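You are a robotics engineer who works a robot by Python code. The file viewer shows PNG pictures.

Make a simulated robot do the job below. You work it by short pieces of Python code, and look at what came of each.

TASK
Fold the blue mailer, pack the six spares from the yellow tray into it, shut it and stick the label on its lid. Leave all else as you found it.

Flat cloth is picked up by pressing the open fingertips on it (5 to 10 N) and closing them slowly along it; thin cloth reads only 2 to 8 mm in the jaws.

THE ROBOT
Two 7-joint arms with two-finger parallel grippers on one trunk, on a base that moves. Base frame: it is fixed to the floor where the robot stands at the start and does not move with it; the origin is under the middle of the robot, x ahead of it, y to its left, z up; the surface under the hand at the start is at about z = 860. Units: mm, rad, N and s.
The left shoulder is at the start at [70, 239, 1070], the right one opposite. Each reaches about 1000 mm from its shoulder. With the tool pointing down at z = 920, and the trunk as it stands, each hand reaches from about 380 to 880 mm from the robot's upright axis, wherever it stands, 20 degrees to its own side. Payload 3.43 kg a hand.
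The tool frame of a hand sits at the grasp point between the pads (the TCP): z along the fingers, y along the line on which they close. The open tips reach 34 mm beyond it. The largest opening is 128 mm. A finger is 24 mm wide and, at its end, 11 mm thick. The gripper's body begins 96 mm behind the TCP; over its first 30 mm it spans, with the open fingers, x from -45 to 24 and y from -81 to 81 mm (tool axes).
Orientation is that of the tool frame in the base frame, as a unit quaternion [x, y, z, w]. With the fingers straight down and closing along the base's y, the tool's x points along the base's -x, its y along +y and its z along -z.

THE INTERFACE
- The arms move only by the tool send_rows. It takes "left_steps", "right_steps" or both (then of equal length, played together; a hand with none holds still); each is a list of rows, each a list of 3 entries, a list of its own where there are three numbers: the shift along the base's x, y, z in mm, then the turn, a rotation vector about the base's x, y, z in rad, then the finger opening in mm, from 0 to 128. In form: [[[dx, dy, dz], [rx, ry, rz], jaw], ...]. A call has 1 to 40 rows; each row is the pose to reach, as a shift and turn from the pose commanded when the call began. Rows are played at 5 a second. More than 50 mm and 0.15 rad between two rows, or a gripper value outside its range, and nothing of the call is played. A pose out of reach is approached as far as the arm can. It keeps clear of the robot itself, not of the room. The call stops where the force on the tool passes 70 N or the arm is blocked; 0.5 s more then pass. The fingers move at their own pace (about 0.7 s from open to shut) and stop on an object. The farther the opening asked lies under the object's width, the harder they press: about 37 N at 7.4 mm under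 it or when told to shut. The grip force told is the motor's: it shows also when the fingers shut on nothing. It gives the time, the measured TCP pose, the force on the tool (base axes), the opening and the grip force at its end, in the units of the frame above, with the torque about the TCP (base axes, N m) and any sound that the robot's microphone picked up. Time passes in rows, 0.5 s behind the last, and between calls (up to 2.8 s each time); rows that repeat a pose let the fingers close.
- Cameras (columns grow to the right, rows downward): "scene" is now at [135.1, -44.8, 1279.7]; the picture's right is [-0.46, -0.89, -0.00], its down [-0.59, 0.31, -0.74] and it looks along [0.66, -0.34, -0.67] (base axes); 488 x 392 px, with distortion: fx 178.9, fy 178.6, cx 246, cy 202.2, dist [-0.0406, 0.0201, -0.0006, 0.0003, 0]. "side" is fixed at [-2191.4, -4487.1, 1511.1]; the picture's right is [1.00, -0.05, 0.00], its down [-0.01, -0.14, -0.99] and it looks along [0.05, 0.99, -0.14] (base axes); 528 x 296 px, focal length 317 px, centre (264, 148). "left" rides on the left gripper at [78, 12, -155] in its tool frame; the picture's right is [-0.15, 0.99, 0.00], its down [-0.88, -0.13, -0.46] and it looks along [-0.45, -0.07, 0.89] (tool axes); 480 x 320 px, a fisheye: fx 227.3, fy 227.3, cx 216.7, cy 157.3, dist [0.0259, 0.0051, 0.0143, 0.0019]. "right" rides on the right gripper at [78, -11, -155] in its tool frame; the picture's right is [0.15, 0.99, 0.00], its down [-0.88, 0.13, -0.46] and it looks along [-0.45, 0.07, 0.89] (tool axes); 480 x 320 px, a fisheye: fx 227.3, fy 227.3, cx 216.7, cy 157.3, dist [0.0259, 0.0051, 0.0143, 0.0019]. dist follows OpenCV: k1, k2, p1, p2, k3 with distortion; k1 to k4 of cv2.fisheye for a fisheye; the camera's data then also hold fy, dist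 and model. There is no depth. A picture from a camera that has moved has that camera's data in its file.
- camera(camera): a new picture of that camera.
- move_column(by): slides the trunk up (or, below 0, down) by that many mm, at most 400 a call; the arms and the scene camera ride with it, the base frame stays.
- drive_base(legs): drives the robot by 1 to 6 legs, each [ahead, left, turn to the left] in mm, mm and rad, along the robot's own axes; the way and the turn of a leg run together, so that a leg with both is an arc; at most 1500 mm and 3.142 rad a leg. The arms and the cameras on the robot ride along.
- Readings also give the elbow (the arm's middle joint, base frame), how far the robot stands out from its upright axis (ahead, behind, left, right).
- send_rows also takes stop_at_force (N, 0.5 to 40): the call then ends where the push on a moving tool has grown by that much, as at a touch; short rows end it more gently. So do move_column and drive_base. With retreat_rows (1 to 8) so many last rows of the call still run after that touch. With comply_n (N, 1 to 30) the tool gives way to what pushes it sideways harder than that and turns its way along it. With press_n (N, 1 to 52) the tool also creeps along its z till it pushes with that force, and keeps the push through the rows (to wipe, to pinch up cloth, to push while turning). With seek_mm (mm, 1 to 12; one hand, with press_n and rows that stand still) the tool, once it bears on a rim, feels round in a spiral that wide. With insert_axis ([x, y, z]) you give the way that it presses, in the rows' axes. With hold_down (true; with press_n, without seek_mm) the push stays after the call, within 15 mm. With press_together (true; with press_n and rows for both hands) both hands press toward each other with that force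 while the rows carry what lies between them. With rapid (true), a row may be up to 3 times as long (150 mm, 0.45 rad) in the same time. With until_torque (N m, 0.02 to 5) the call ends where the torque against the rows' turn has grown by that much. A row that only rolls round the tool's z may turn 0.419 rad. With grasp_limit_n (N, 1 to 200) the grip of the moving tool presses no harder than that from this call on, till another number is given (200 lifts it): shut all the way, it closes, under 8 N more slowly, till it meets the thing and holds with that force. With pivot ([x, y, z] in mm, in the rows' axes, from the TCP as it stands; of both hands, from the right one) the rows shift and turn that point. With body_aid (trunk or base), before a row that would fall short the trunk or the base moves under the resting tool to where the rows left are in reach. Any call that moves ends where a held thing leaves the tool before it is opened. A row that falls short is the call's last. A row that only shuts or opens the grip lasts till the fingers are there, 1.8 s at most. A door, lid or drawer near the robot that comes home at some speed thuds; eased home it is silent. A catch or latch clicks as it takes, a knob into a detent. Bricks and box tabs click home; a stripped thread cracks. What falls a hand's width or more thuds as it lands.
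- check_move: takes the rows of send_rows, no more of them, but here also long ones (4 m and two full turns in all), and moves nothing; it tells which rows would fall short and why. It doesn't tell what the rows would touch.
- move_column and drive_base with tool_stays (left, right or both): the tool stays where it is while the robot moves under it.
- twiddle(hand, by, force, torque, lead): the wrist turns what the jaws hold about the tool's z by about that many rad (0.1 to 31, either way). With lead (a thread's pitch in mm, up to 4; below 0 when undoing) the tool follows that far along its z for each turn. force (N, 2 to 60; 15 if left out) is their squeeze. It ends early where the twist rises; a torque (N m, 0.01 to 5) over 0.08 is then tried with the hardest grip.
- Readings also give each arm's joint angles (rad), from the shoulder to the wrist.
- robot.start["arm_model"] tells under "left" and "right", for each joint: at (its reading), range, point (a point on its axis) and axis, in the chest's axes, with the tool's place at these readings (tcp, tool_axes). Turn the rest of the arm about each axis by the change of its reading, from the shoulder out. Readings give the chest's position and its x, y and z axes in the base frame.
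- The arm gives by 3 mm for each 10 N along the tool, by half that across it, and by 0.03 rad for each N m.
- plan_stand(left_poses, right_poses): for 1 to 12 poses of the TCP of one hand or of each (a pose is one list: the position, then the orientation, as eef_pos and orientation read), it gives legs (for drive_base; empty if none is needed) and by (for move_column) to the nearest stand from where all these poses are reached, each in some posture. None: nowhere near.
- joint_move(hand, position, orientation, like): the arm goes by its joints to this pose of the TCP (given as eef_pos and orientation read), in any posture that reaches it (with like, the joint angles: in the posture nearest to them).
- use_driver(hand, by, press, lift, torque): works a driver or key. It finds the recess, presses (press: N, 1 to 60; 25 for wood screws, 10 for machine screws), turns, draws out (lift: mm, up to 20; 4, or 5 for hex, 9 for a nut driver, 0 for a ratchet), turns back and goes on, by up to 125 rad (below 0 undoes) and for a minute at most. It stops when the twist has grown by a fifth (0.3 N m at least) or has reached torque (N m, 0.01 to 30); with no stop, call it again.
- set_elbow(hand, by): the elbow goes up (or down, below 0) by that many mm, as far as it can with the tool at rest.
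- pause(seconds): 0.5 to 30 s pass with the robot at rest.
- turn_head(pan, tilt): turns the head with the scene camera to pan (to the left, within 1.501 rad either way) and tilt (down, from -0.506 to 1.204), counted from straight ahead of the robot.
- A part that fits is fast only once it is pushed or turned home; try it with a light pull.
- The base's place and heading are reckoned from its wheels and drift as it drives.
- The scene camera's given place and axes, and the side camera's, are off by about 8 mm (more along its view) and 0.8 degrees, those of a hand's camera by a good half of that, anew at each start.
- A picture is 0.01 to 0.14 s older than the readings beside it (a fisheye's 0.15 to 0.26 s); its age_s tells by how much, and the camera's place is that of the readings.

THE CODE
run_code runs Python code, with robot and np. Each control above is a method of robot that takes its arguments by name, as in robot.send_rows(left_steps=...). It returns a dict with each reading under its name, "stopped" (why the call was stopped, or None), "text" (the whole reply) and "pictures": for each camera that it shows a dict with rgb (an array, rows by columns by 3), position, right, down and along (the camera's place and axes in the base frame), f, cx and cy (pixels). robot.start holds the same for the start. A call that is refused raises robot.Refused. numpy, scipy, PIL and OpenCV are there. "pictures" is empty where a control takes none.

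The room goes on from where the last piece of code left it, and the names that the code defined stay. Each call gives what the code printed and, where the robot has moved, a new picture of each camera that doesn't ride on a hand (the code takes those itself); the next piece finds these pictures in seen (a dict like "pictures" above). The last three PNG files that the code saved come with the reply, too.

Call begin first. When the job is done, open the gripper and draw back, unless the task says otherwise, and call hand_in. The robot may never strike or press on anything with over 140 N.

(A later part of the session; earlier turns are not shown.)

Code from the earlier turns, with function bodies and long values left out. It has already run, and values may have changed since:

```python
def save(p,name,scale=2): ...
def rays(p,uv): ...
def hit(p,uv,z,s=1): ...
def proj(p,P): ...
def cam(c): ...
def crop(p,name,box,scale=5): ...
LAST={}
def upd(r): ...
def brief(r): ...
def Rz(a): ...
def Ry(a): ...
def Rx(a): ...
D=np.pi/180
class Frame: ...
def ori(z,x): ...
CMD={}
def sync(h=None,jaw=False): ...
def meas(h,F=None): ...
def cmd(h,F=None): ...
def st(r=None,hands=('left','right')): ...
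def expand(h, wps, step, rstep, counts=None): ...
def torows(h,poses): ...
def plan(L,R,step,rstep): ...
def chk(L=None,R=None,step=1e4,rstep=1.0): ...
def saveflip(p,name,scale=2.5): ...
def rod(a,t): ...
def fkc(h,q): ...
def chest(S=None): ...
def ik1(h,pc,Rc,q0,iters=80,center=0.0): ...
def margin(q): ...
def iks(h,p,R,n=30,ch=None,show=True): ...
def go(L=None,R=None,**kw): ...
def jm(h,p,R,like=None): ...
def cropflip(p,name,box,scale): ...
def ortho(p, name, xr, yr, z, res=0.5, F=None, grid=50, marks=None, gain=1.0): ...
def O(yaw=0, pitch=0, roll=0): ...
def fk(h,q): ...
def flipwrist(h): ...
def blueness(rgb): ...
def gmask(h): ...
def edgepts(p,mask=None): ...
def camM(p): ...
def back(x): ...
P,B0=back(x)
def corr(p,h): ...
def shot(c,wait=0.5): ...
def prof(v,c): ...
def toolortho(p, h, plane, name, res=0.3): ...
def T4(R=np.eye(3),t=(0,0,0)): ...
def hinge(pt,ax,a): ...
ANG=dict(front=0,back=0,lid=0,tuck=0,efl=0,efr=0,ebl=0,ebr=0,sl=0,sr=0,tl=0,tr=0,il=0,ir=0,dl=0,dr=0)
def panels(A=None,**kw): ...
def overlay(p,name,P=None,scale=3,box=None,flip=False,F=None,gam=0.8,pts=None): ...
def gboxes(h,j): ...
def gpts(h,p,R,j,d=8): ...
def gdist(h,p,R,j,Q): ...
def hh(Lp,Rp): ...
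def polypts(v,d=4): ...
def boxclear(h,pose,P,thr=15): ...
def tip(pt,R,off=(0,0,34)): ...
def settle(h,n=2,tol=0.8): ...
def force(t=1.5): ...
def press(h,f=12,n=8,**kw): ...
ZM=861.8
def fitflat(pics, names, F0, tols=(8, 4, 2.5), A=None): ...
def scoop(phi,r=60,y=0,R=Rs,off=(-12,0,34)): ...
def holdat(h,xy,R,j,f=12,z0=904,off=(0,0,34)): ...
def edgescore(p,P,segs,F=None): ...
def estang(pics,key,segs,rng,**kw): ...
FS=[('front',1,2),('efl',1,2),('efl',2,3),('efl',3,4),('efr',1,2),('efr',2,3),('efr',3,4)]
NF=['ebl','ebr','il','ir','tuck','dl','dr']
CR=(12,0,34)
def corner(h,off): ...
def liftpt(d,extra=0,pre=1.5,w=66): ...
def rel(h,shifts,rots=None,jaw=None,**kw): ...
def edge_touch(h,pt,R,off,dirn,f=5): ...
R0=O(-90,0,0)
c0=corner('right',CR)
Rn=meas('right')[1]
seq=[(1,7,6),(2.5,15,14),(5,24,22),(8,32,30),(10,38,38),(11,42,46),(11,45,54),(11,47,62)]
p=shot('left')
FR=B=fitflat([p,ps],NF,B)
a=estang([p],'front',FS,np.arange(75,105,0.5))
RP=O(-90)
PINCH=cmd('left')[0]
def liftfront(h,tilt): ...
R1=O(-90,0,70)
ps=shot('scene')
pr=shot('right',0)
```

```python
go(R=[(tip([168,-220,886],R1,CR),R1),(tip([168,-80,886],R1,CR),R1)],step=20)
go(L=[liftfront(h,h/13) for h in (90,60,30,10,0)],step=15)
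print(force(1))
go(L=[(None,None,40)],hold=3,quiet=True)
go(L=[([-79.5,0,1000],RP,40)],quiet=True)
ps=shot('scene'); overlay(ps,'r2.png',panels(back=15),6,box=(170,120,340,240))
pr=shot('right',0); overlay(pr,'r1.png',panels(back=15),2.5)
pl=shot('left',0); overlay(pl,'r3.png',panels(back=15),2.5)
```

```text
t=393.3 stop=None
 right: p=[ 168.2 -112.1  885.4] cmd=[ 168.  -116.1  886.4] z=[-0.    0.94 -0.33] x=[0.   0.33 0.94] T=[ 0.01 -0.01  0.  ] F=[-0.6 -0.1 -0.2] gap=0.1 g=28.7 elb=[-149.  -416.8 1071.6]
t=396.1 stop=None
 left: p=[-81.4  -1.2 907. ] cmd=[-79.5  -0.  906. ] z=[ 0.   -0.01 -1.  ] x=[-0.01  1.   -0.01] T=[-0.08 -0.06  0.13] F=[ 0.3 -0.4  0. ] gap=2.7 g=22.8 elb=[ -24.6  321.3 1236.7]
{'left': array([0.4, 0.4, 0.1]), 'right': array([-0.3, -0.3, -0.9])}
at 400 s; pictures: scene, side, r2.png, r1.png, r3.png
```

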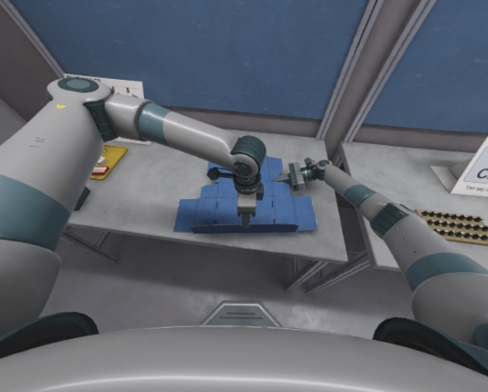

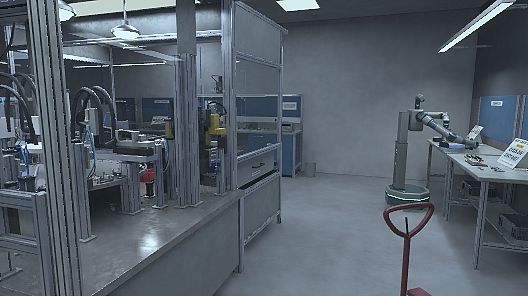

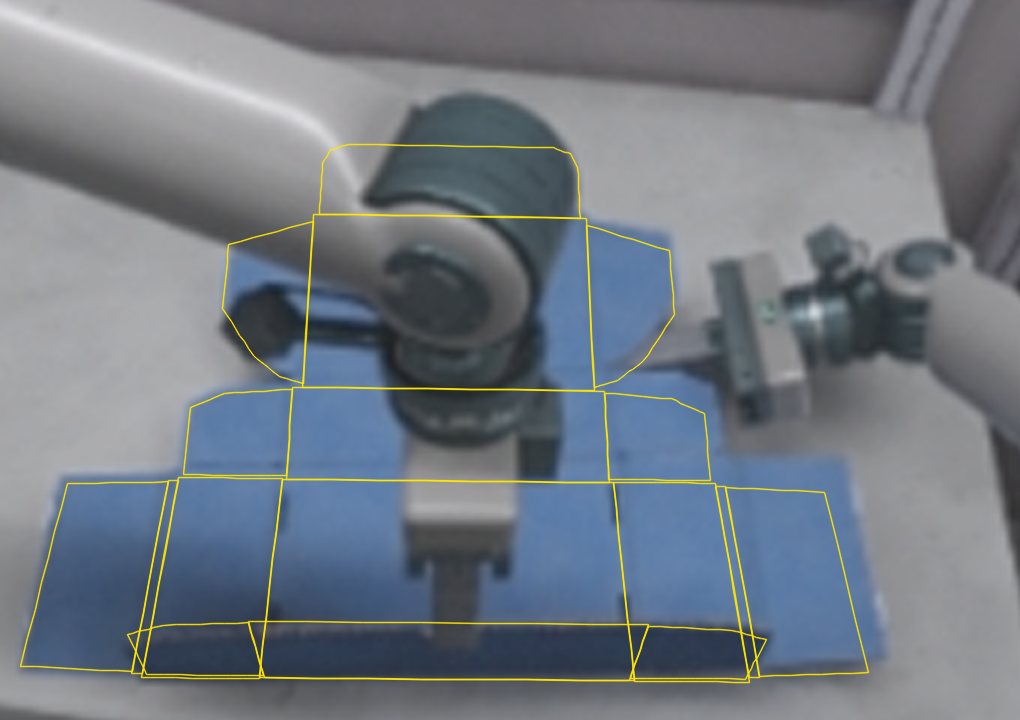

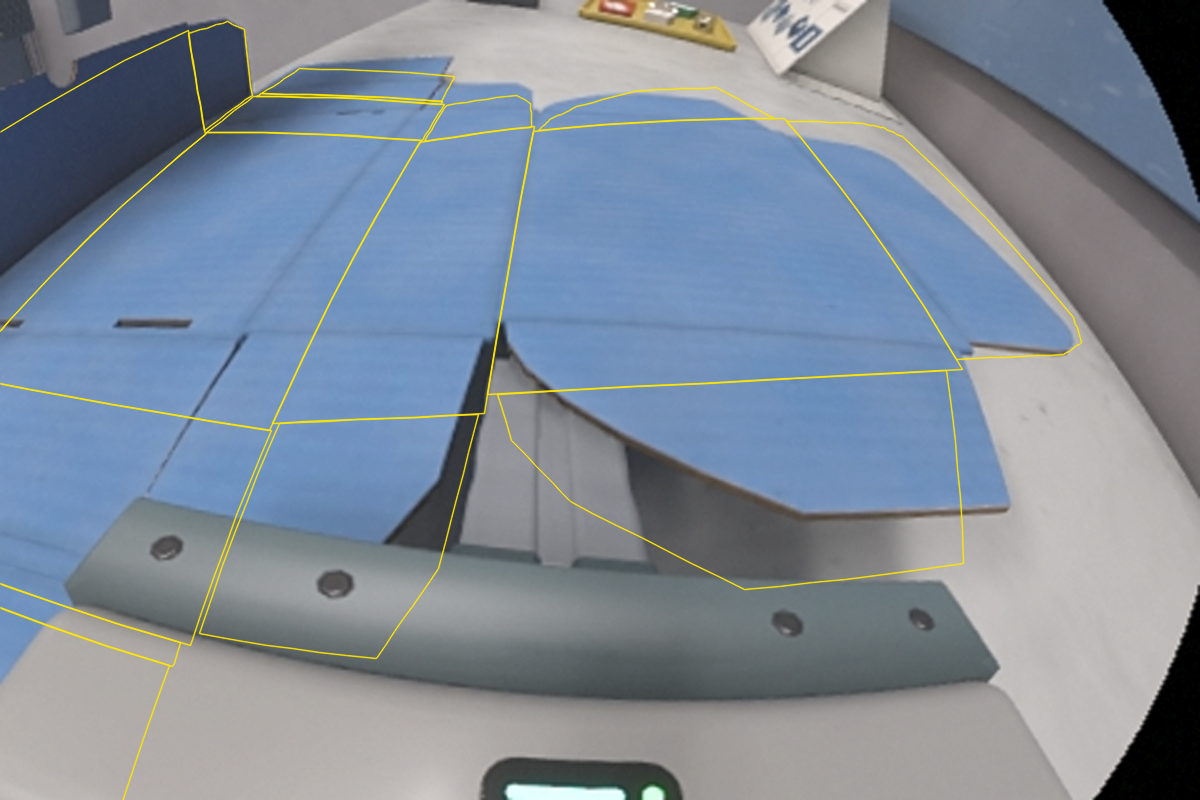

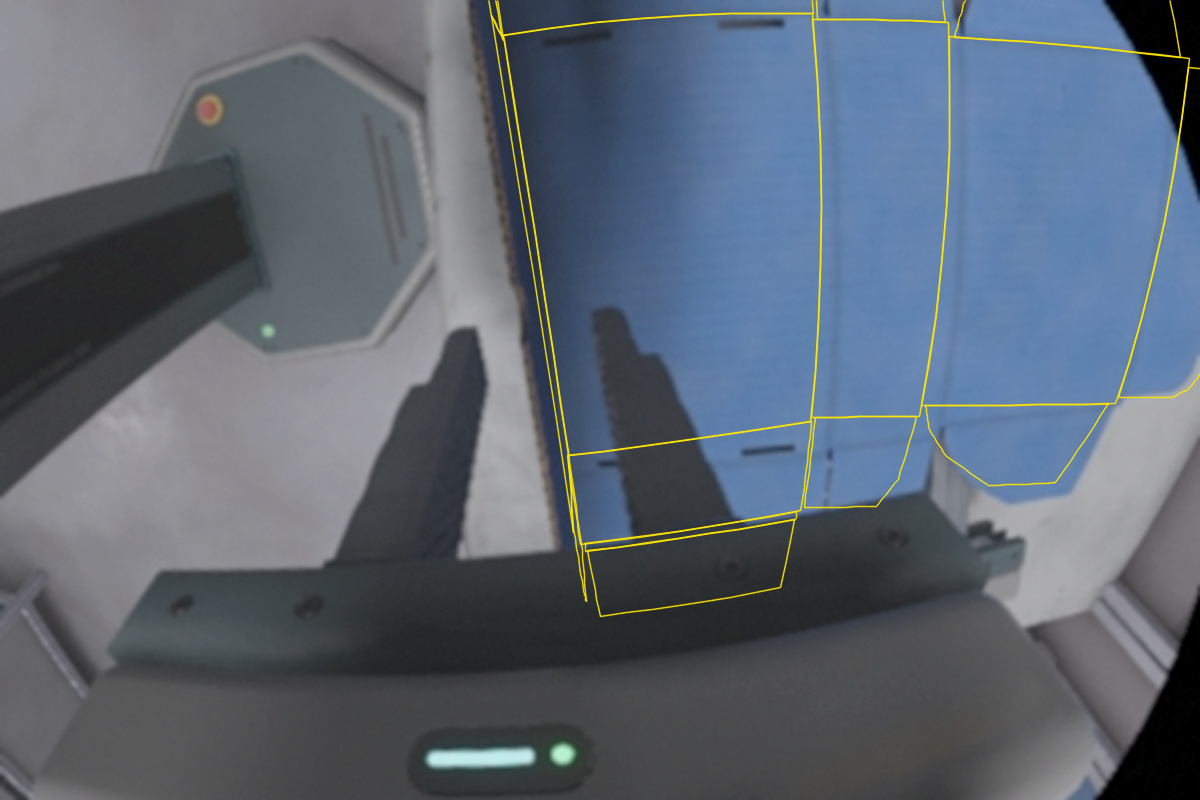

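```python
def press(h,f=12,n=8):
    j=CMD[h][2]
    r=upd(robot.send_rows(**{h+'_steps':[[[0,0,0],[0,0,0],float(j)]]*n},press_n=f,hold_down=True,insert_axis=[0,0,-1])); sync(h); st(r,[h]); return r
def holdat(h,xy,R,j,f=12,off=(0,0,34),z0=869):
    k=h[0].upper()
    go(**{k:[(tip([xy[0],xy[1],z0],R,off),R,j)]},quiet=True,step=15)
    r=go(**{k:[(tip([xy[0],xy[1],857],R,off),R,j)]},step=1.5,stop_at_force=4,quiet=True)
    return press(h,f)
RH=O(0,20)
go(L=[([-30,0,1020],O(-45,10),128),([-15,0,960],RH,128)],quiet=True)
holdat('left',(-5,0),RH,128,f=20,off=(12,0,34))
print(force(1))
ps=shot('scene'); pl=shot('left',0)
B1=fitflat([ps],['il','ir'],B)
overlay(ps,'r2.png',panels(back=22),6,box=(170,120,340,240),F=B1)
pr=shot('right',0); overlay(pr,'r1.png',panels(back=22),2.5,F=B1)
```

```text
t=407.9 stop=None
 left: p=[ -5.3  -0.9 900.2] cmd=[ -5.3  -0.9 900.2] z=[ 0.35  0.   -0.94] x=[-0.94 -0.01 -0.35] T=[-0.03 -0.05  0.23] F=[-0.3  2.8 17.3] gap=127.6 g=0.0 elb=[ -36.1  326.9 1192.3]
{'left': array([ 0.1,  2.6, 17.6]), 'right': array([-2.7, -0.2, -6.6])}
shift [1.4  0.51 0.88] 96 0.8859483600770118
at 410 s; pictures: scene, side, r2.png, r1.png
```

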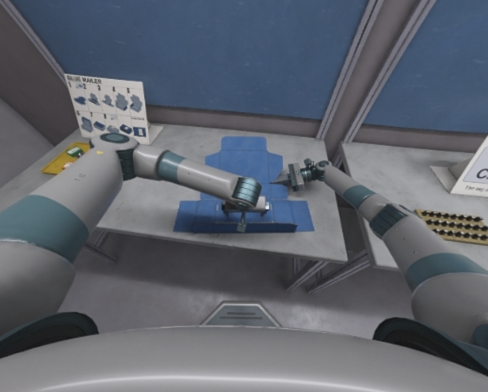

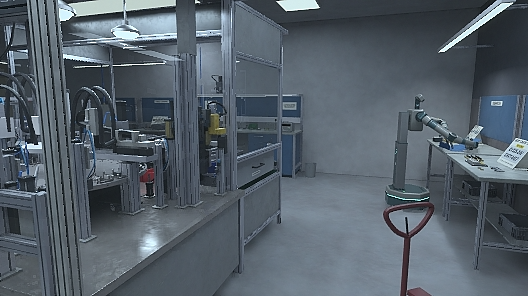

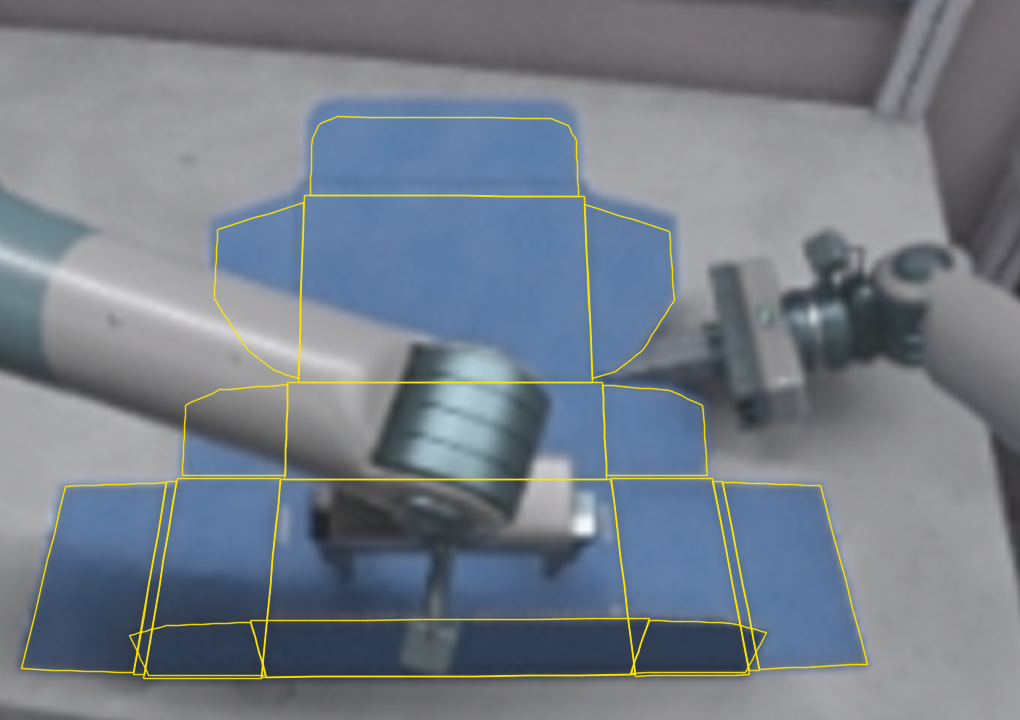

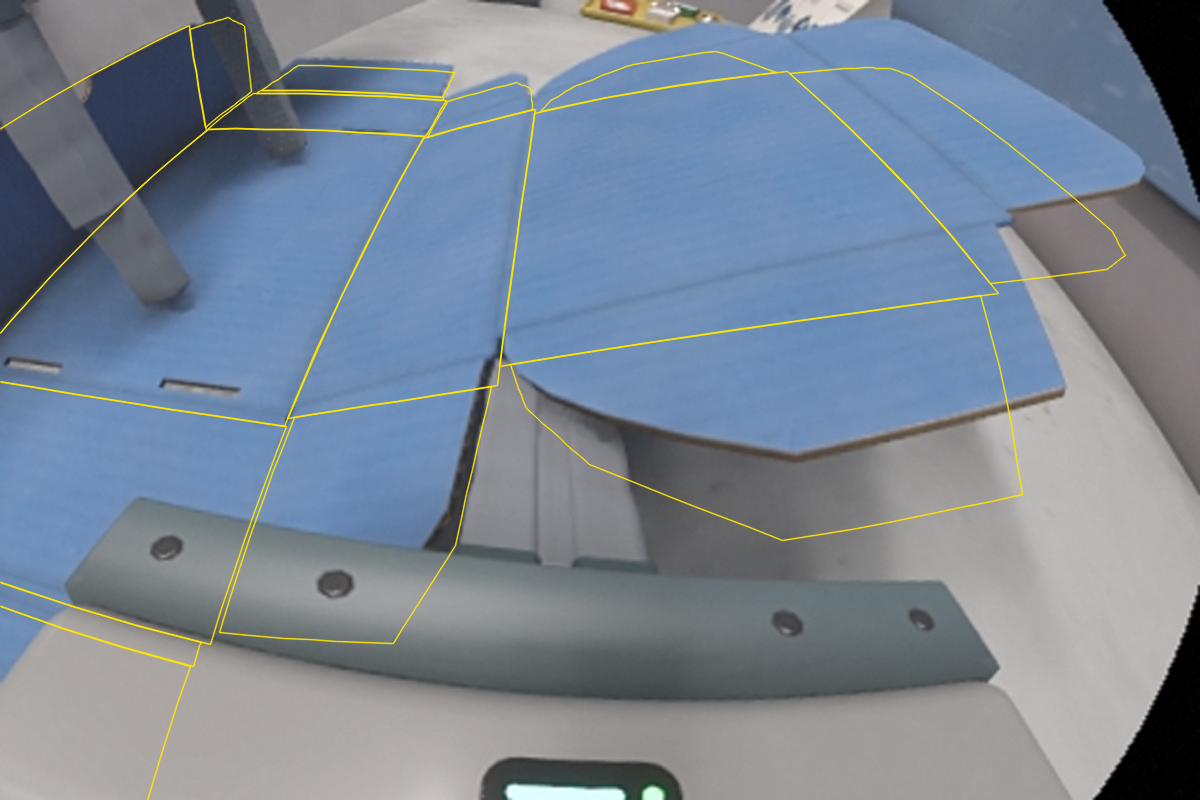

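```python
def wrench(h,n=6):
    Ts=[];Fs=[]
    for i in range(n):
        r=upd(robot.pause(seconds=0.5)); Ts.append(r[h+'_wrist_torque']); Fs.append(r[h+'_mean force'])
    F=np.mean(Fs,0)@FR.R; T=np.mean(Ts,0)@FR.R; p=meas(h)[0]
    with np.printoptions(precision=2): print(h,'F',F,'T',T,'line thru',p+np.cross(F,T)/(F@F)*1000)
    return F,T,p
F,T,p=wrench('right')
print('moment about back hinge',(T+np.cross(p-[80,0,ZM],F)/1000)[1])
press('left',30)
F,T,p=wrench('right')
print('moment about back hinge',(T+np.cross(p-[80,0,ZM],F)/1000)[1])
pr=shot('right',0); overlay(pr,'r1.png',panels(back=30,lid=5),2.5,F=B1)
```

```text
right F [-3.02 -0.38 -5.84] T [ 0.05 -0.1  -0.01] line thru [ 153.32 -118.93  891.07]
moment about back hinge 0.33956655542759745
t=414.3 stop=None
 left: p=[ -5.3  -0.6 898.4] cmd=[ -5.3  -0.6 898.4] z=[ 0.35  0.   -0.94] x=[-0.93 -0.01 -0.35] T=[ 0.1  -0.06  0.24] F=[ 0.6  1.9 30.8] gap=127.6 g=0.0 elb=[ -32.7  326.9 1192.6]
right F [-2.52 -0.99 -5.32] T [ 0.07 -0.1  -0.03] line thru [ 151.47 -124.08  893.64]
moment about back hinge 0.29782796431146563
at 417 s; pictures: scene, side, r1.png
```

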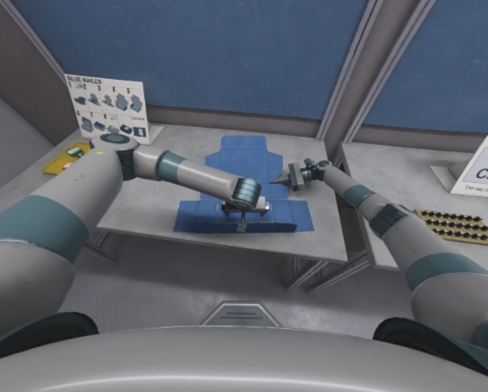

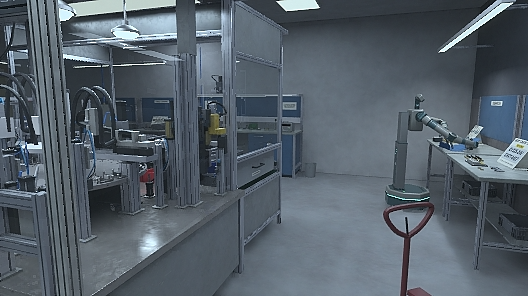

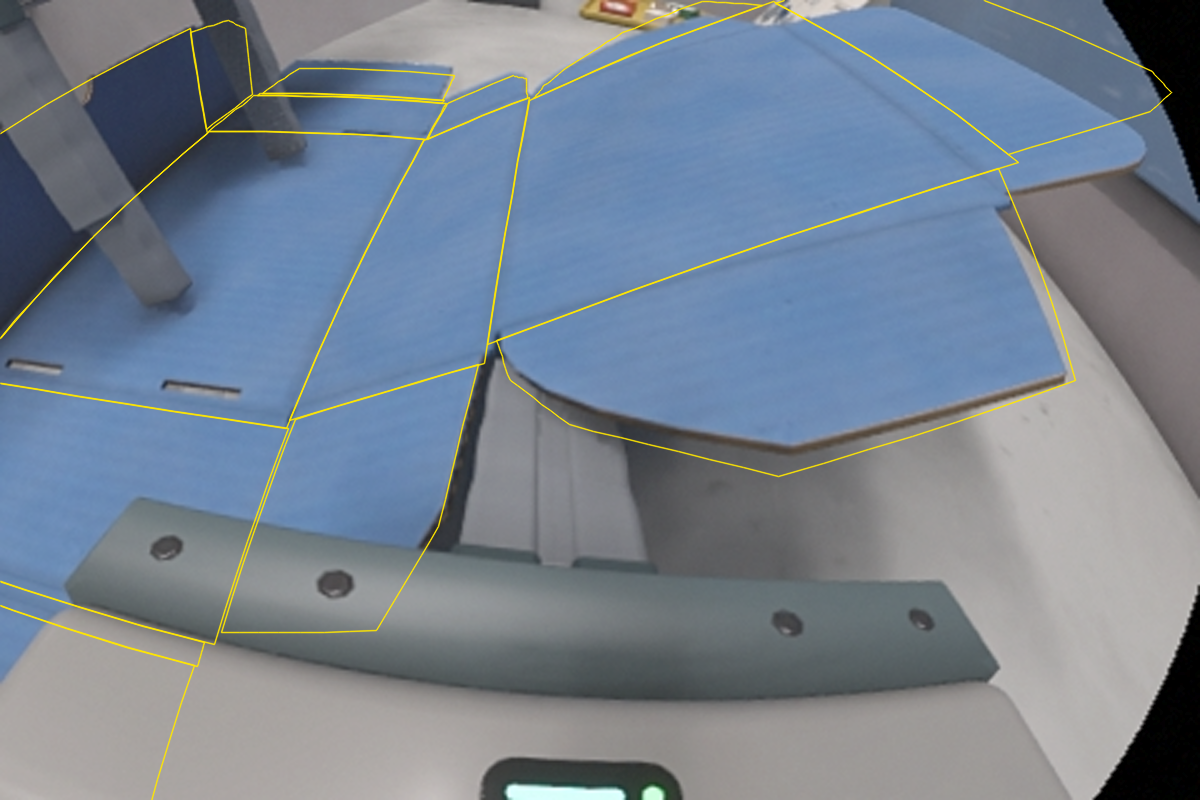

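```python
FR=B=Frame(B1.b([1,0,0]),B1.yaw-0.3*D)
def backpush(phi,r=62,yaw=12,rho=72,ty=-80):
    R=Rz(yaw*D)@O(-90,0,rho); H=np.array([79.2,0,ZM])
    u=np.array([np.cos(phi*D),0,np.sin(phi*D)]); n=np.array([np.sin(phi*D),0,-np.cos(phi*D)])
    p=tip(H+u*r+[0,ty,0],R); Q=gpts('right',p,R,0,3); Q=Q[Q[:,1]>-116]
    p=p+n*(1.5-((Q-H)@n).min())
    return (p,R,0)
path=[backpush(40,78,3),backpush(50,74,6),backpush(60,70,9)]+[backpush(a,64) for a in (70,80,90,100)]
for a,w in zip((40,50,60,70,80,90,100),path):
    print(a,w[0],boxclear('right',w,panels(back=a),5),boxclear('left',cmd('left'),panels(back=a),25),round(hh(cmd('left'),w)))
r=chk(R=path+[backpush(120),backpush(140)])
if 'every row' in r['text']:
    go(R=path[:4],step=8); F,T,p=wrench('right',2)
    go(R=path[4:],step=8); F,T,p=wrench('right',2); print('M',(T+np.cross(p-[80,0,ZM],F)/1000)[1])
    pr=shot('right',0); overlay(pr,'r1.png',panels(back=100),2.5)
```

```text
40 [ 157.3 -112.3  902.7] {'lid': (3.1, 7), 'dr': (-3.5, 8)} {'floor': (0.9, 5)} 130
50 [ 147.1 -112.2  914.7] {'lid': (2.1, 7), 'dr': (-3.9, 8)} {'floor': (0.9, 5)} 120
60 [ 134.9 -111.9  923.9] {'back': (2.6, 7), 'lid': (1.8, 7), 'ebr': (4.6, 8), 'dr': (-2.9, 8)} {'floor': (0.9, 5)} 109
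70 [ 123.1 -111.6  926.9] {'back': (1.6, 7), 'lid': (2.3, 7), 'ebr': (4.6, 8), 'dr': (0.6, 8)} {'floor': (0.9, 5)} 97
80 [ 111.6 -111.6  932.8] {'back': (1.6, 7), 'lid': (1.9, 7), 'dr': (2.3, 8)} {'floor': (0.9, 5)} 89
90 [  99.  -111.6  936.3] {'back': (1.8, 7), 'lid': (1.8, 7), 'dr': (4.4, 8)} {'floor': (0.9, 5)} 78
100 [  87.9 -111.6  937.6] {'back': (2.0, 7), 'lid': (3.7, 7)} {'floor': (0.9, 5)} 69
every row is in reach
t=419.6 stop=None
 right: p=[ 120.9 -109.   924.8] cmd=[ 123.1 -111.6  926.9] z=[-0.19  0.94 -0.29] x=[-0.06  0.29  0.96] T=[ 0.15 -0.13 -0.07] F=[  1.1  -3.1 -10.5] gap=0.1 g=28.9 elb=[-151.3 -425.5 1072. ]
right F [ 0.37 -3.66 -9.46] T [ 0.15 -0.11 -0.04] line thru [ 111.71 -122.56  929.72]
t=422.5 stop=stopped in row 6 (left hand): the force on the tool passed its limit at 103 N (the readings are from after the stop); the commanded pose is now the measured one
 right: p=[  90.7 -110.3  936.9] cmd=[  90.7 -110.3  936.9] z=[-0.18  0.94 -0.29] x=[-0.07  0.28  0.96] T=[-0.    0.01  0.02] F=[ 1.2 -0.6 -0.8] gap=0.1 g=28.7 elb=[-176.6 -461.8 1075.5]
right F [ 0.96 -0.63 -0.71] T [-0.03  0.01 -0.04] line thru [111.84 -75.19 932.36]
M 0.09160565779088799
at 424 s; hardest force stop 103 N; pictures: scene, side, r1.png
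```

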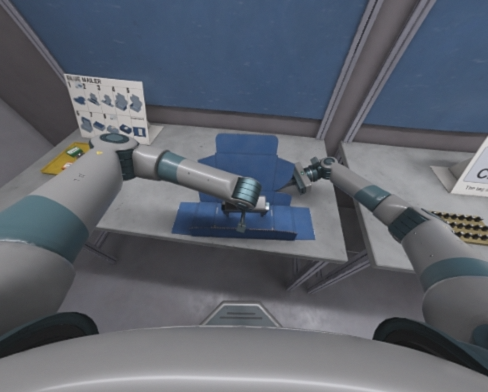

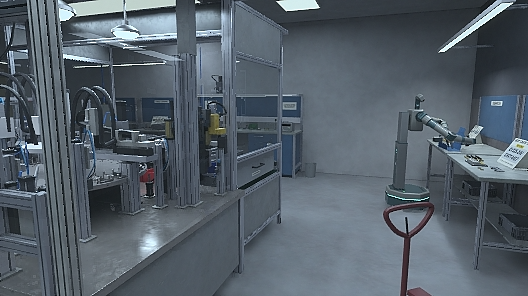

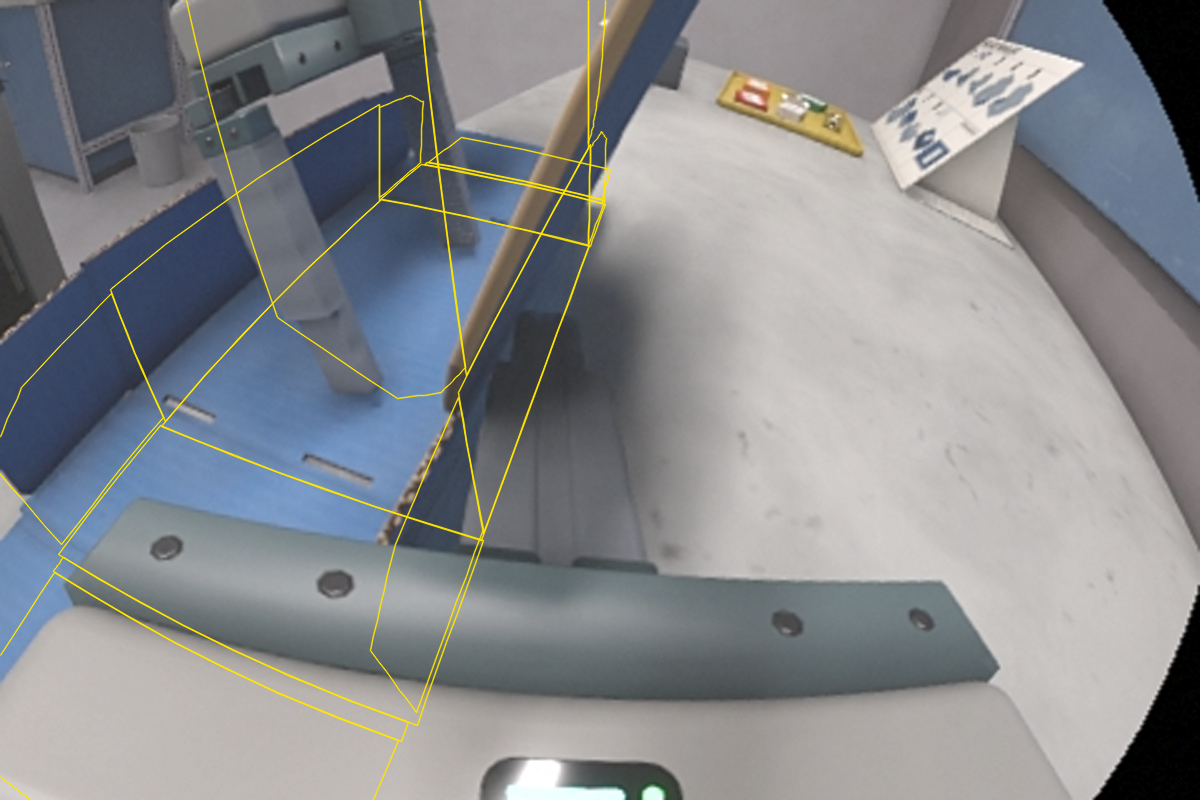

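```python
print(r['text'][:10]); print(force(1)); sync(); st()
print(LAST['text'])
ps=shot('scene',0); pl=shot('left',0)
overlay(ps,'r2.png',panels(back=70),6,box=(160,120,340,260)); overlay(pl,'r1.png',panels(back=70),2.5,flip=True)
```

```text
every row 
{'left': array([-0.7,  0.2,  1.8]), 'right': array([ 1.1, -0.5, -1. ])}
t=424.7 stop=None
 left: p=[ -9.3  -1.7 899.7] cmd=[ -9.3  -1.7 899.7] z=[ 0.34 -0.   -0.94] x=[-0.94  0.01 -0.34] T=[-0.04  0.02 -0.03] F=[-1.1  0.4  1.8] gap=127.7 g=0.0 elb=[ -32.9  326.5 1190.5]
 right: p=[  90.8 -110.1  935.1] cmd=[  90.8 -110.1  935.1] z=[-0.18  0.94 -0.29] x=[-0.07  0.28  0.96] T=[-0.07 -0.02 -0.04] F=[ 1.8 -0.9 -0.6] gap=0.1 g=28.6 elb=[-177.2 -461.9 1073.3]
time: 424.7
left_eef_pos: [574.1, -248.8, 899.7]
left_orientation: [0.116, 0.978, -0.02, 0.174]
left_wrist_force: [-1.0, 0.6, 1.8]
left_mean force: [-0.63, 0.36, 1.79]
left_wrist_torque: [-0.03, 0.03, -0.03]
left_finger_gap: 127.7
left_grip_force: 0.0
left_joint angles: [1.333, 0.258, -1.82, 2.023, 0.878, -1.503, 1.881]
left_elbow: [626.2, 76.1, 1190.5]
right_eef_pos: [646.8, -377.2, 935.1]
right_orientation: [0.576, 0.559, 0.432, -0.41]
right_wrist_force: [1.5, -1.3, -0.6]
right_mean force: [0.92, -0.77, -0.98]
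right_wrist_torque: [-0.07, 0.0, -0.04]
right_finger_gap: 0.1
right_grip_force: 28.6
right_joint angles: [0.86, 0.641, -1.08, 1.253, 2.347, -1.237, 1.494]
right_elbow: [305.4, -658.4, 1073.3]
trunk travel left (down, up): [-779.0, 161.0]
robot x, y, heading: [84.5, -111.9, -0.251]
stands out: [706.0, 299.0, 388.0, 559.0]
chest position: [87.7, -115.0, 1297.1]
chest axes: [[0.968, -0.2511, -0.0043], [0.2511, 0.968, 0.001], [0.0039, -0.0021, 1.0]]
head pan, tilt: [0.002, 0.948]
stops so far: 1, the hardest at 103 N
at 425 s; pictures: scene, side, r2.png, r1.png
```

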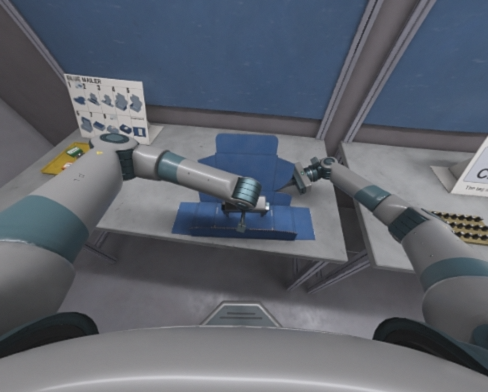

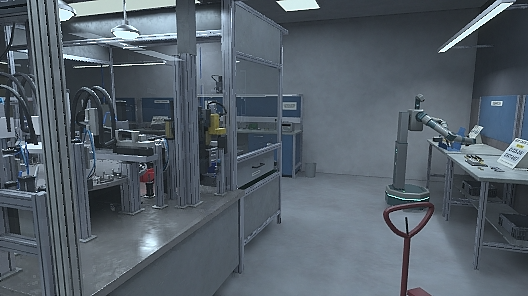

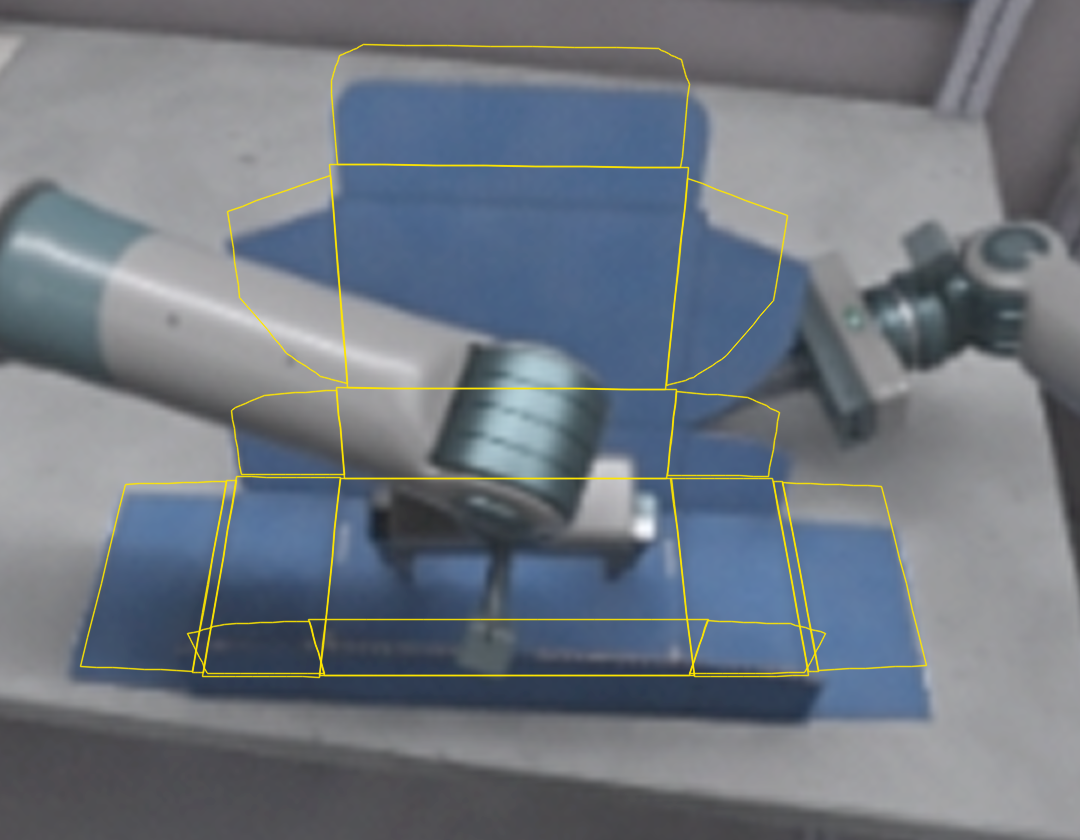

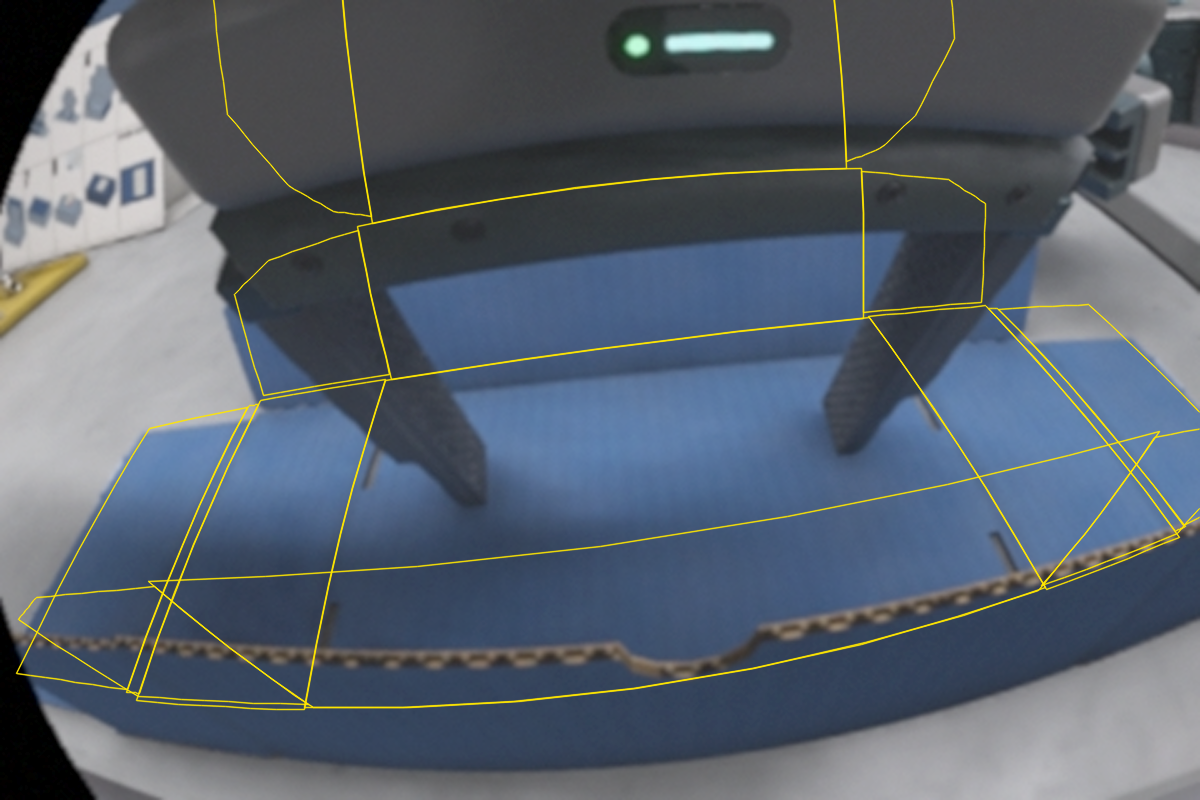

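```python
def frame_from(pts_world_local,model):
    a=np.array(model,float)[:,:2]; b=np.array(pts_world_local)[:,:2]
    ca,cb=a.mean(0),b.mean(0); H=(a-ca).T@(b-cb); th=np.arctan2(H[0,1]-H[1,0],H[0,0]+H[1,1])
    t=cb-Rz(th)[:2,:2]@ca
    print('shift',t,'yaw %.2f'%(th/D),'res',np.linalg.norm(a@Rz(th)[:2,:2].T+t-b,axis=1))
    return Frame(FR.b([t[0],t[1],0]),FR.yaw+th)
uv=np.array([[72,678],[115,492],[931,719],[893,526]])+np.array([160,120])*6
B1=frame_from(B.l(hit(ps,uv,862,6)),[(-73,275.7),(73,275.7),(-73,-275.7),(73,-275.7)])
p,R,j=cmd('right'); go(R=[(p+[25,0,-5],R),(p+[50,-140,20],R,128)],step=15,quiet=True)
p,R,j=cmd('left'); go(L=[(p+[0,0,10],R)],quiet=True)
ps=shot('scene'); pl=shot('left',0); pr=shot('right',0)
B1=fitflat([ps,pl,pr],['il','ir'],B1)
FR=B=B1
BS=[('ebl',1,2),('ebl',2,3),('ebl',3,4),('ebr',1,2),('ebr',2,3),('ebr',3,4)]
LS=[('tuck',0,1),('tuck',3,4),('tuck',6,7),('dl',3,4),('dl',4,5),('dr',3,4),('dr',4,5),('dr',2,3),('dl',2,3)]
a=estang([ps,pr],'back',BS+LS,np.arange(40,100,1.))
overlay(ps,'r2.png',panels(back=a),6,box=(160,120,340,260)); overlay(pr,'r1.png',panels(back=a),2.5)
```

```text
shift [-22.5   3.4] yaw -2.87 res [3.3 6.4 2.5 1.6]
shift [ 1.57 -3.15  0.2 ] 30 1.203115084111589
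back [(41.0, 23.7), (44.0, 22.1), (97.0, 16.0)]
at 429 s; pictures: scene, side, r2.png, r1.png
```

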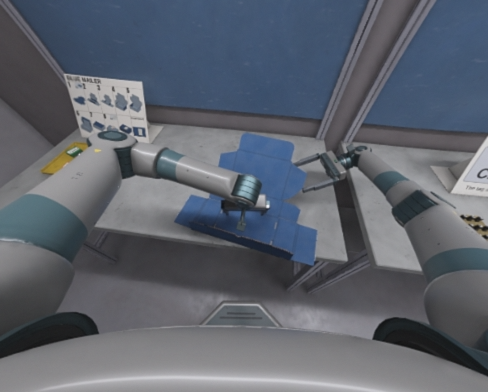

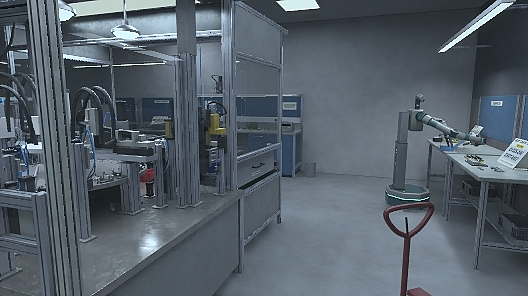

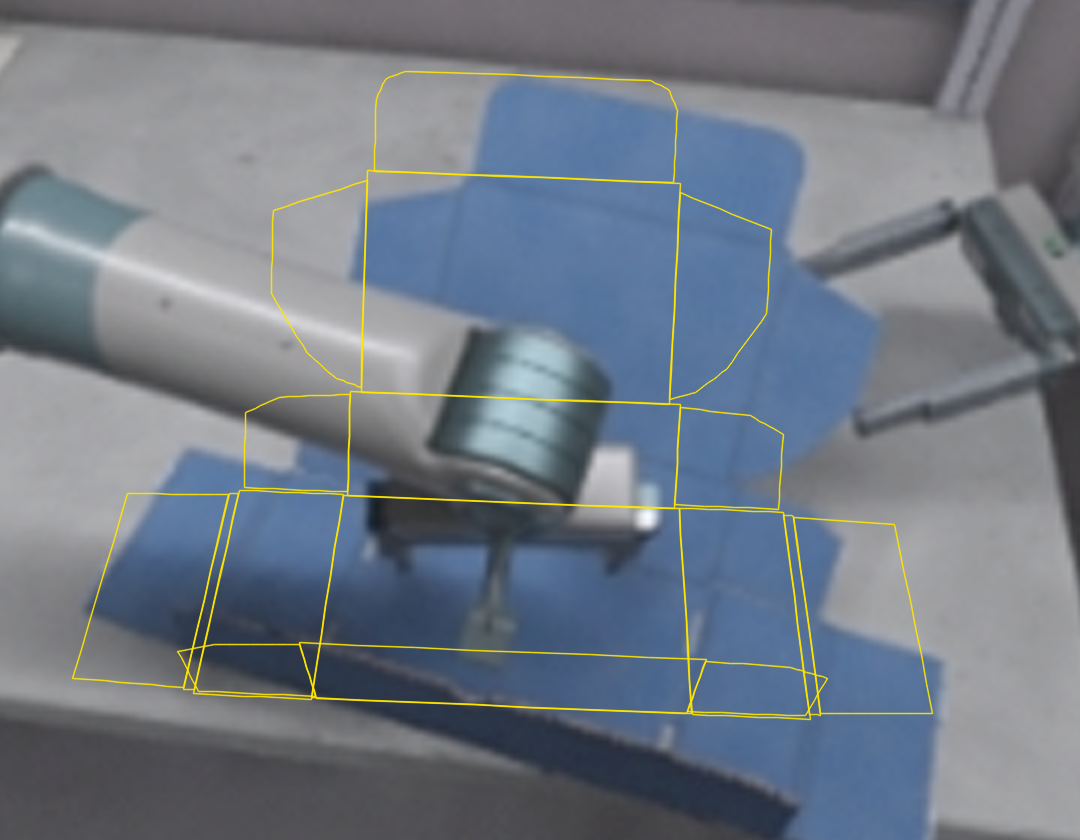

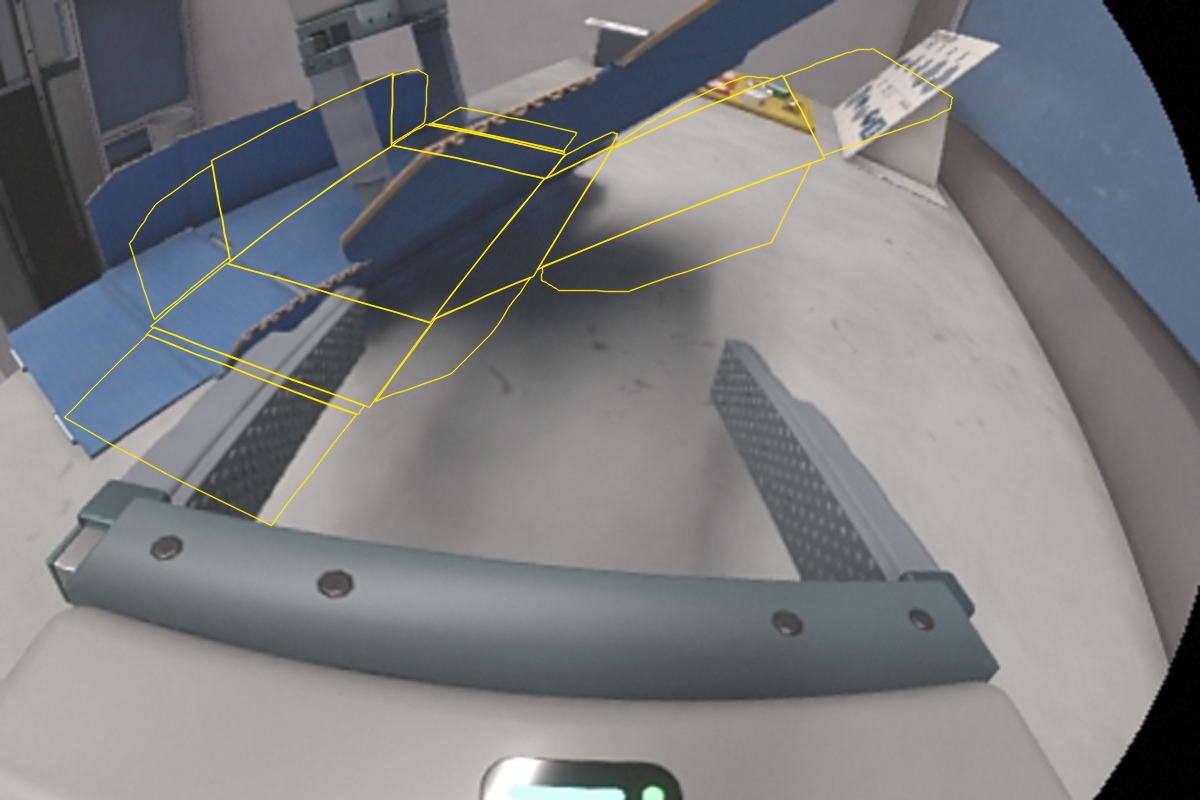

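```python
FR=B=Frame(B0.o,B0.yaw)   # go back to the first frame as the work frame
HOME=Frame(B0.o,B0.yaw)
p,R,j=cmd('left'); go(L=[(p+[-10,0,120],R)],quiet=True)
p,R,j=cmd('right'); go(R=[(p+[20,-50,0],R)],quiet=True)
go(L=[([-90,120,1040],O(-90,0,-10))],quiet=True)
ps=shot('scene'); pl=shot('left',0)
ortho(ps,'r1.png',(-250,200),(-330,330),862,res=0.6); ortho(pl,'r2.png',(-250,200),(-330,330),862,res=0.6)
```

```text
t=431.3 stop=None right hand out of reach, approached as far as the arm can: row 2 (row 2: the arm is stretched; short by 3.0 mm and 0.0 rad)
 right: p=[ 173.6 -298.2  955.1] cmd=[ 173.6 -298.2  955.1] z=[-0.2   0.94 -0.29] x=[-0.07  0.28  0.96] T=[-0.    0.01 -0.01] F=[ 0.2 -0.7 -0.6] gap=128.1 g=0.0 elb=[ -74.8 -388.7 1144.4]
at 435 s; pictures: scene, side, r1.png, r2.png
```

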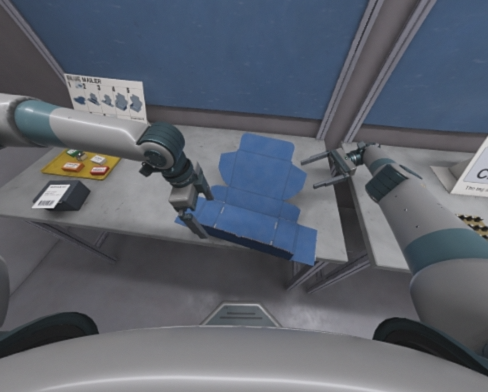

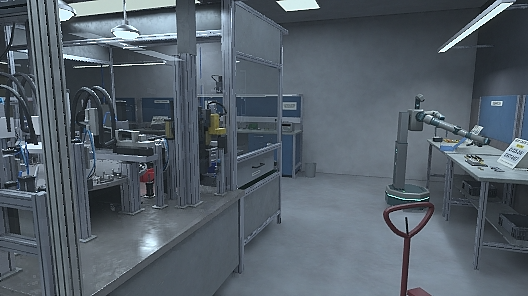

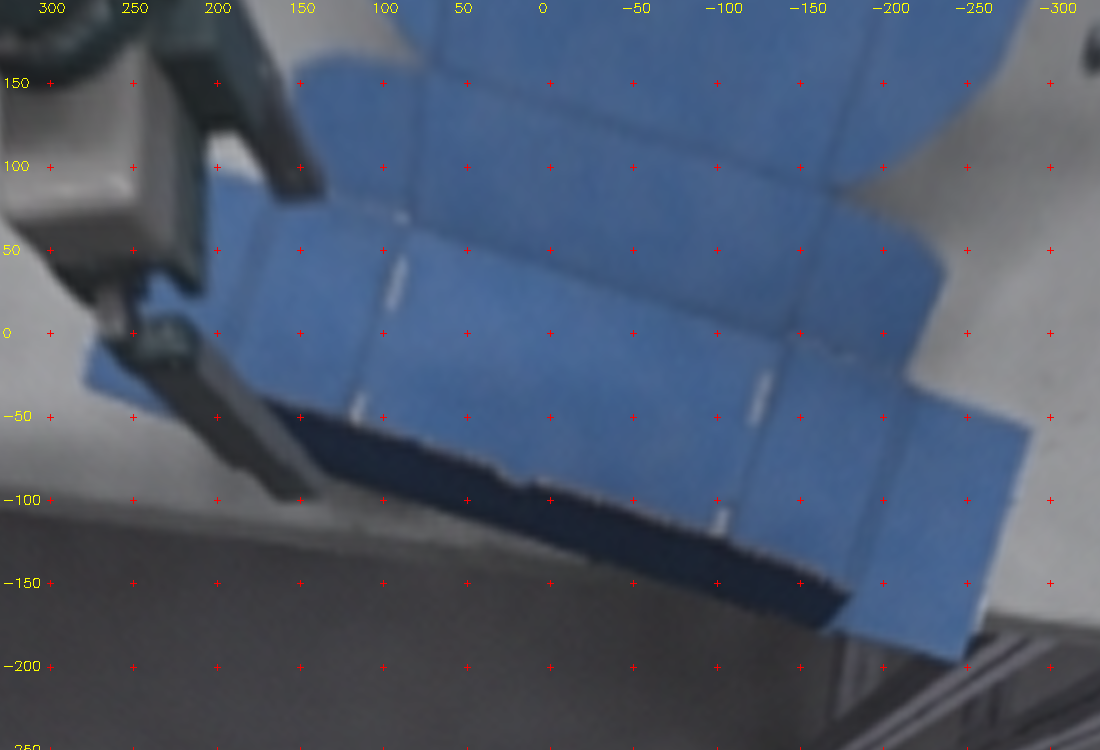

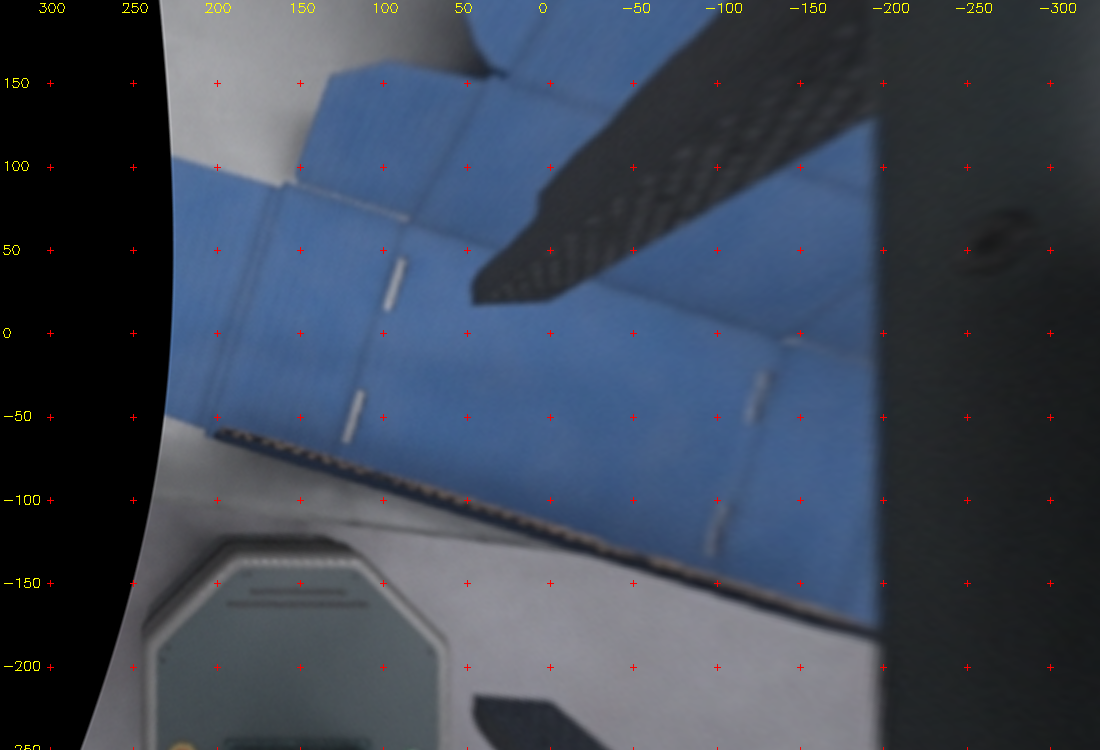

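```python
SLOT=[(42,114),(-42,114),(42,-114),(-42,-114)]
B=frame_from([(30,93.5),(-49.5,118),(-38,-125),(-118,-100.5)],SLOT)
def regrip_move(B,target,lift=2):
    global FR
    FR=B
    go(L=[([-80,0,990],RP,40)],quiet=True); go(L=[([-80,0,906],RP,40)],step=25,quiet=True); settle('left',1)
    go(L=[(None,None,0)],hold=5,grasp_limit_n=25)
    p,R,_=cmd('left')
    go(L=[(p+[0,0,lift],R)],quiet=True)
    FR=target
    go(L=[(p+[0,0,lift],R),(p,R)],step=10,rstep=0.05)
    go(L=[(None,None,40)],hold=3,quiet=True)
    go(L=[([-80,0,1000],RP,40)],quiet=True)
B2=Frame(HOME.b([10,0,0]),HOME.yaw)
regrip_move(B,B2); B=FR=B2
go(L=[([-60,110,1040],O(-90,0,-10),128)],quiet=True)
ps=shot('scene'); pl=shot('left',0); pr=shot('right',0)
FR=B=fitflat([ps,pl,pr],['il','ir'],B)
a=estang([ps,pl,pr],'back',BS+LS,np.arange(40,100,1.)); ANG['back']=a
overlay(pl,'r2.png',panels(),2.5); overlay(pr,'r1.png',panels(),2.5)
```

```text
shift [-43.9  -3.5] yaw -17.31 res [0.7 0.6 0.3 0.7]
t=441.5 stop=None
 left: p=[-79.1  -0.5 907. ] cmd=[-80.   0. 906.] z=[-0.01 -0.   -1.  ] x=[ 0.  1. -0.] T=[ 0.12 -0.03  0.02] F=[-0.3 -0.1  0. ] gap=2.8 g=22.8 elb=[ -79.9  325.4 1235.6]
t=444.1 stop=None
 left: p=[-80.1  -1.4 906.7] cmd=[-80.   0. 906.] z=[ 0. -0. -1.] x=[ 0.  1. -0.] T=[-0.09 -0.   -0.04] F=[-0.1  0.3 -0.3] gap=2.8 g=22.5 elb=[ -35.3  320.6 1233.1]
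shift [-1.78  0.15 -0.71] 189 1.1921104973793055
back [(48.0, 73.6), (90.0, 19.2), (88.0, 19.1)]
at 448 s; pictures: scene, side, r2.png, r1.png
```

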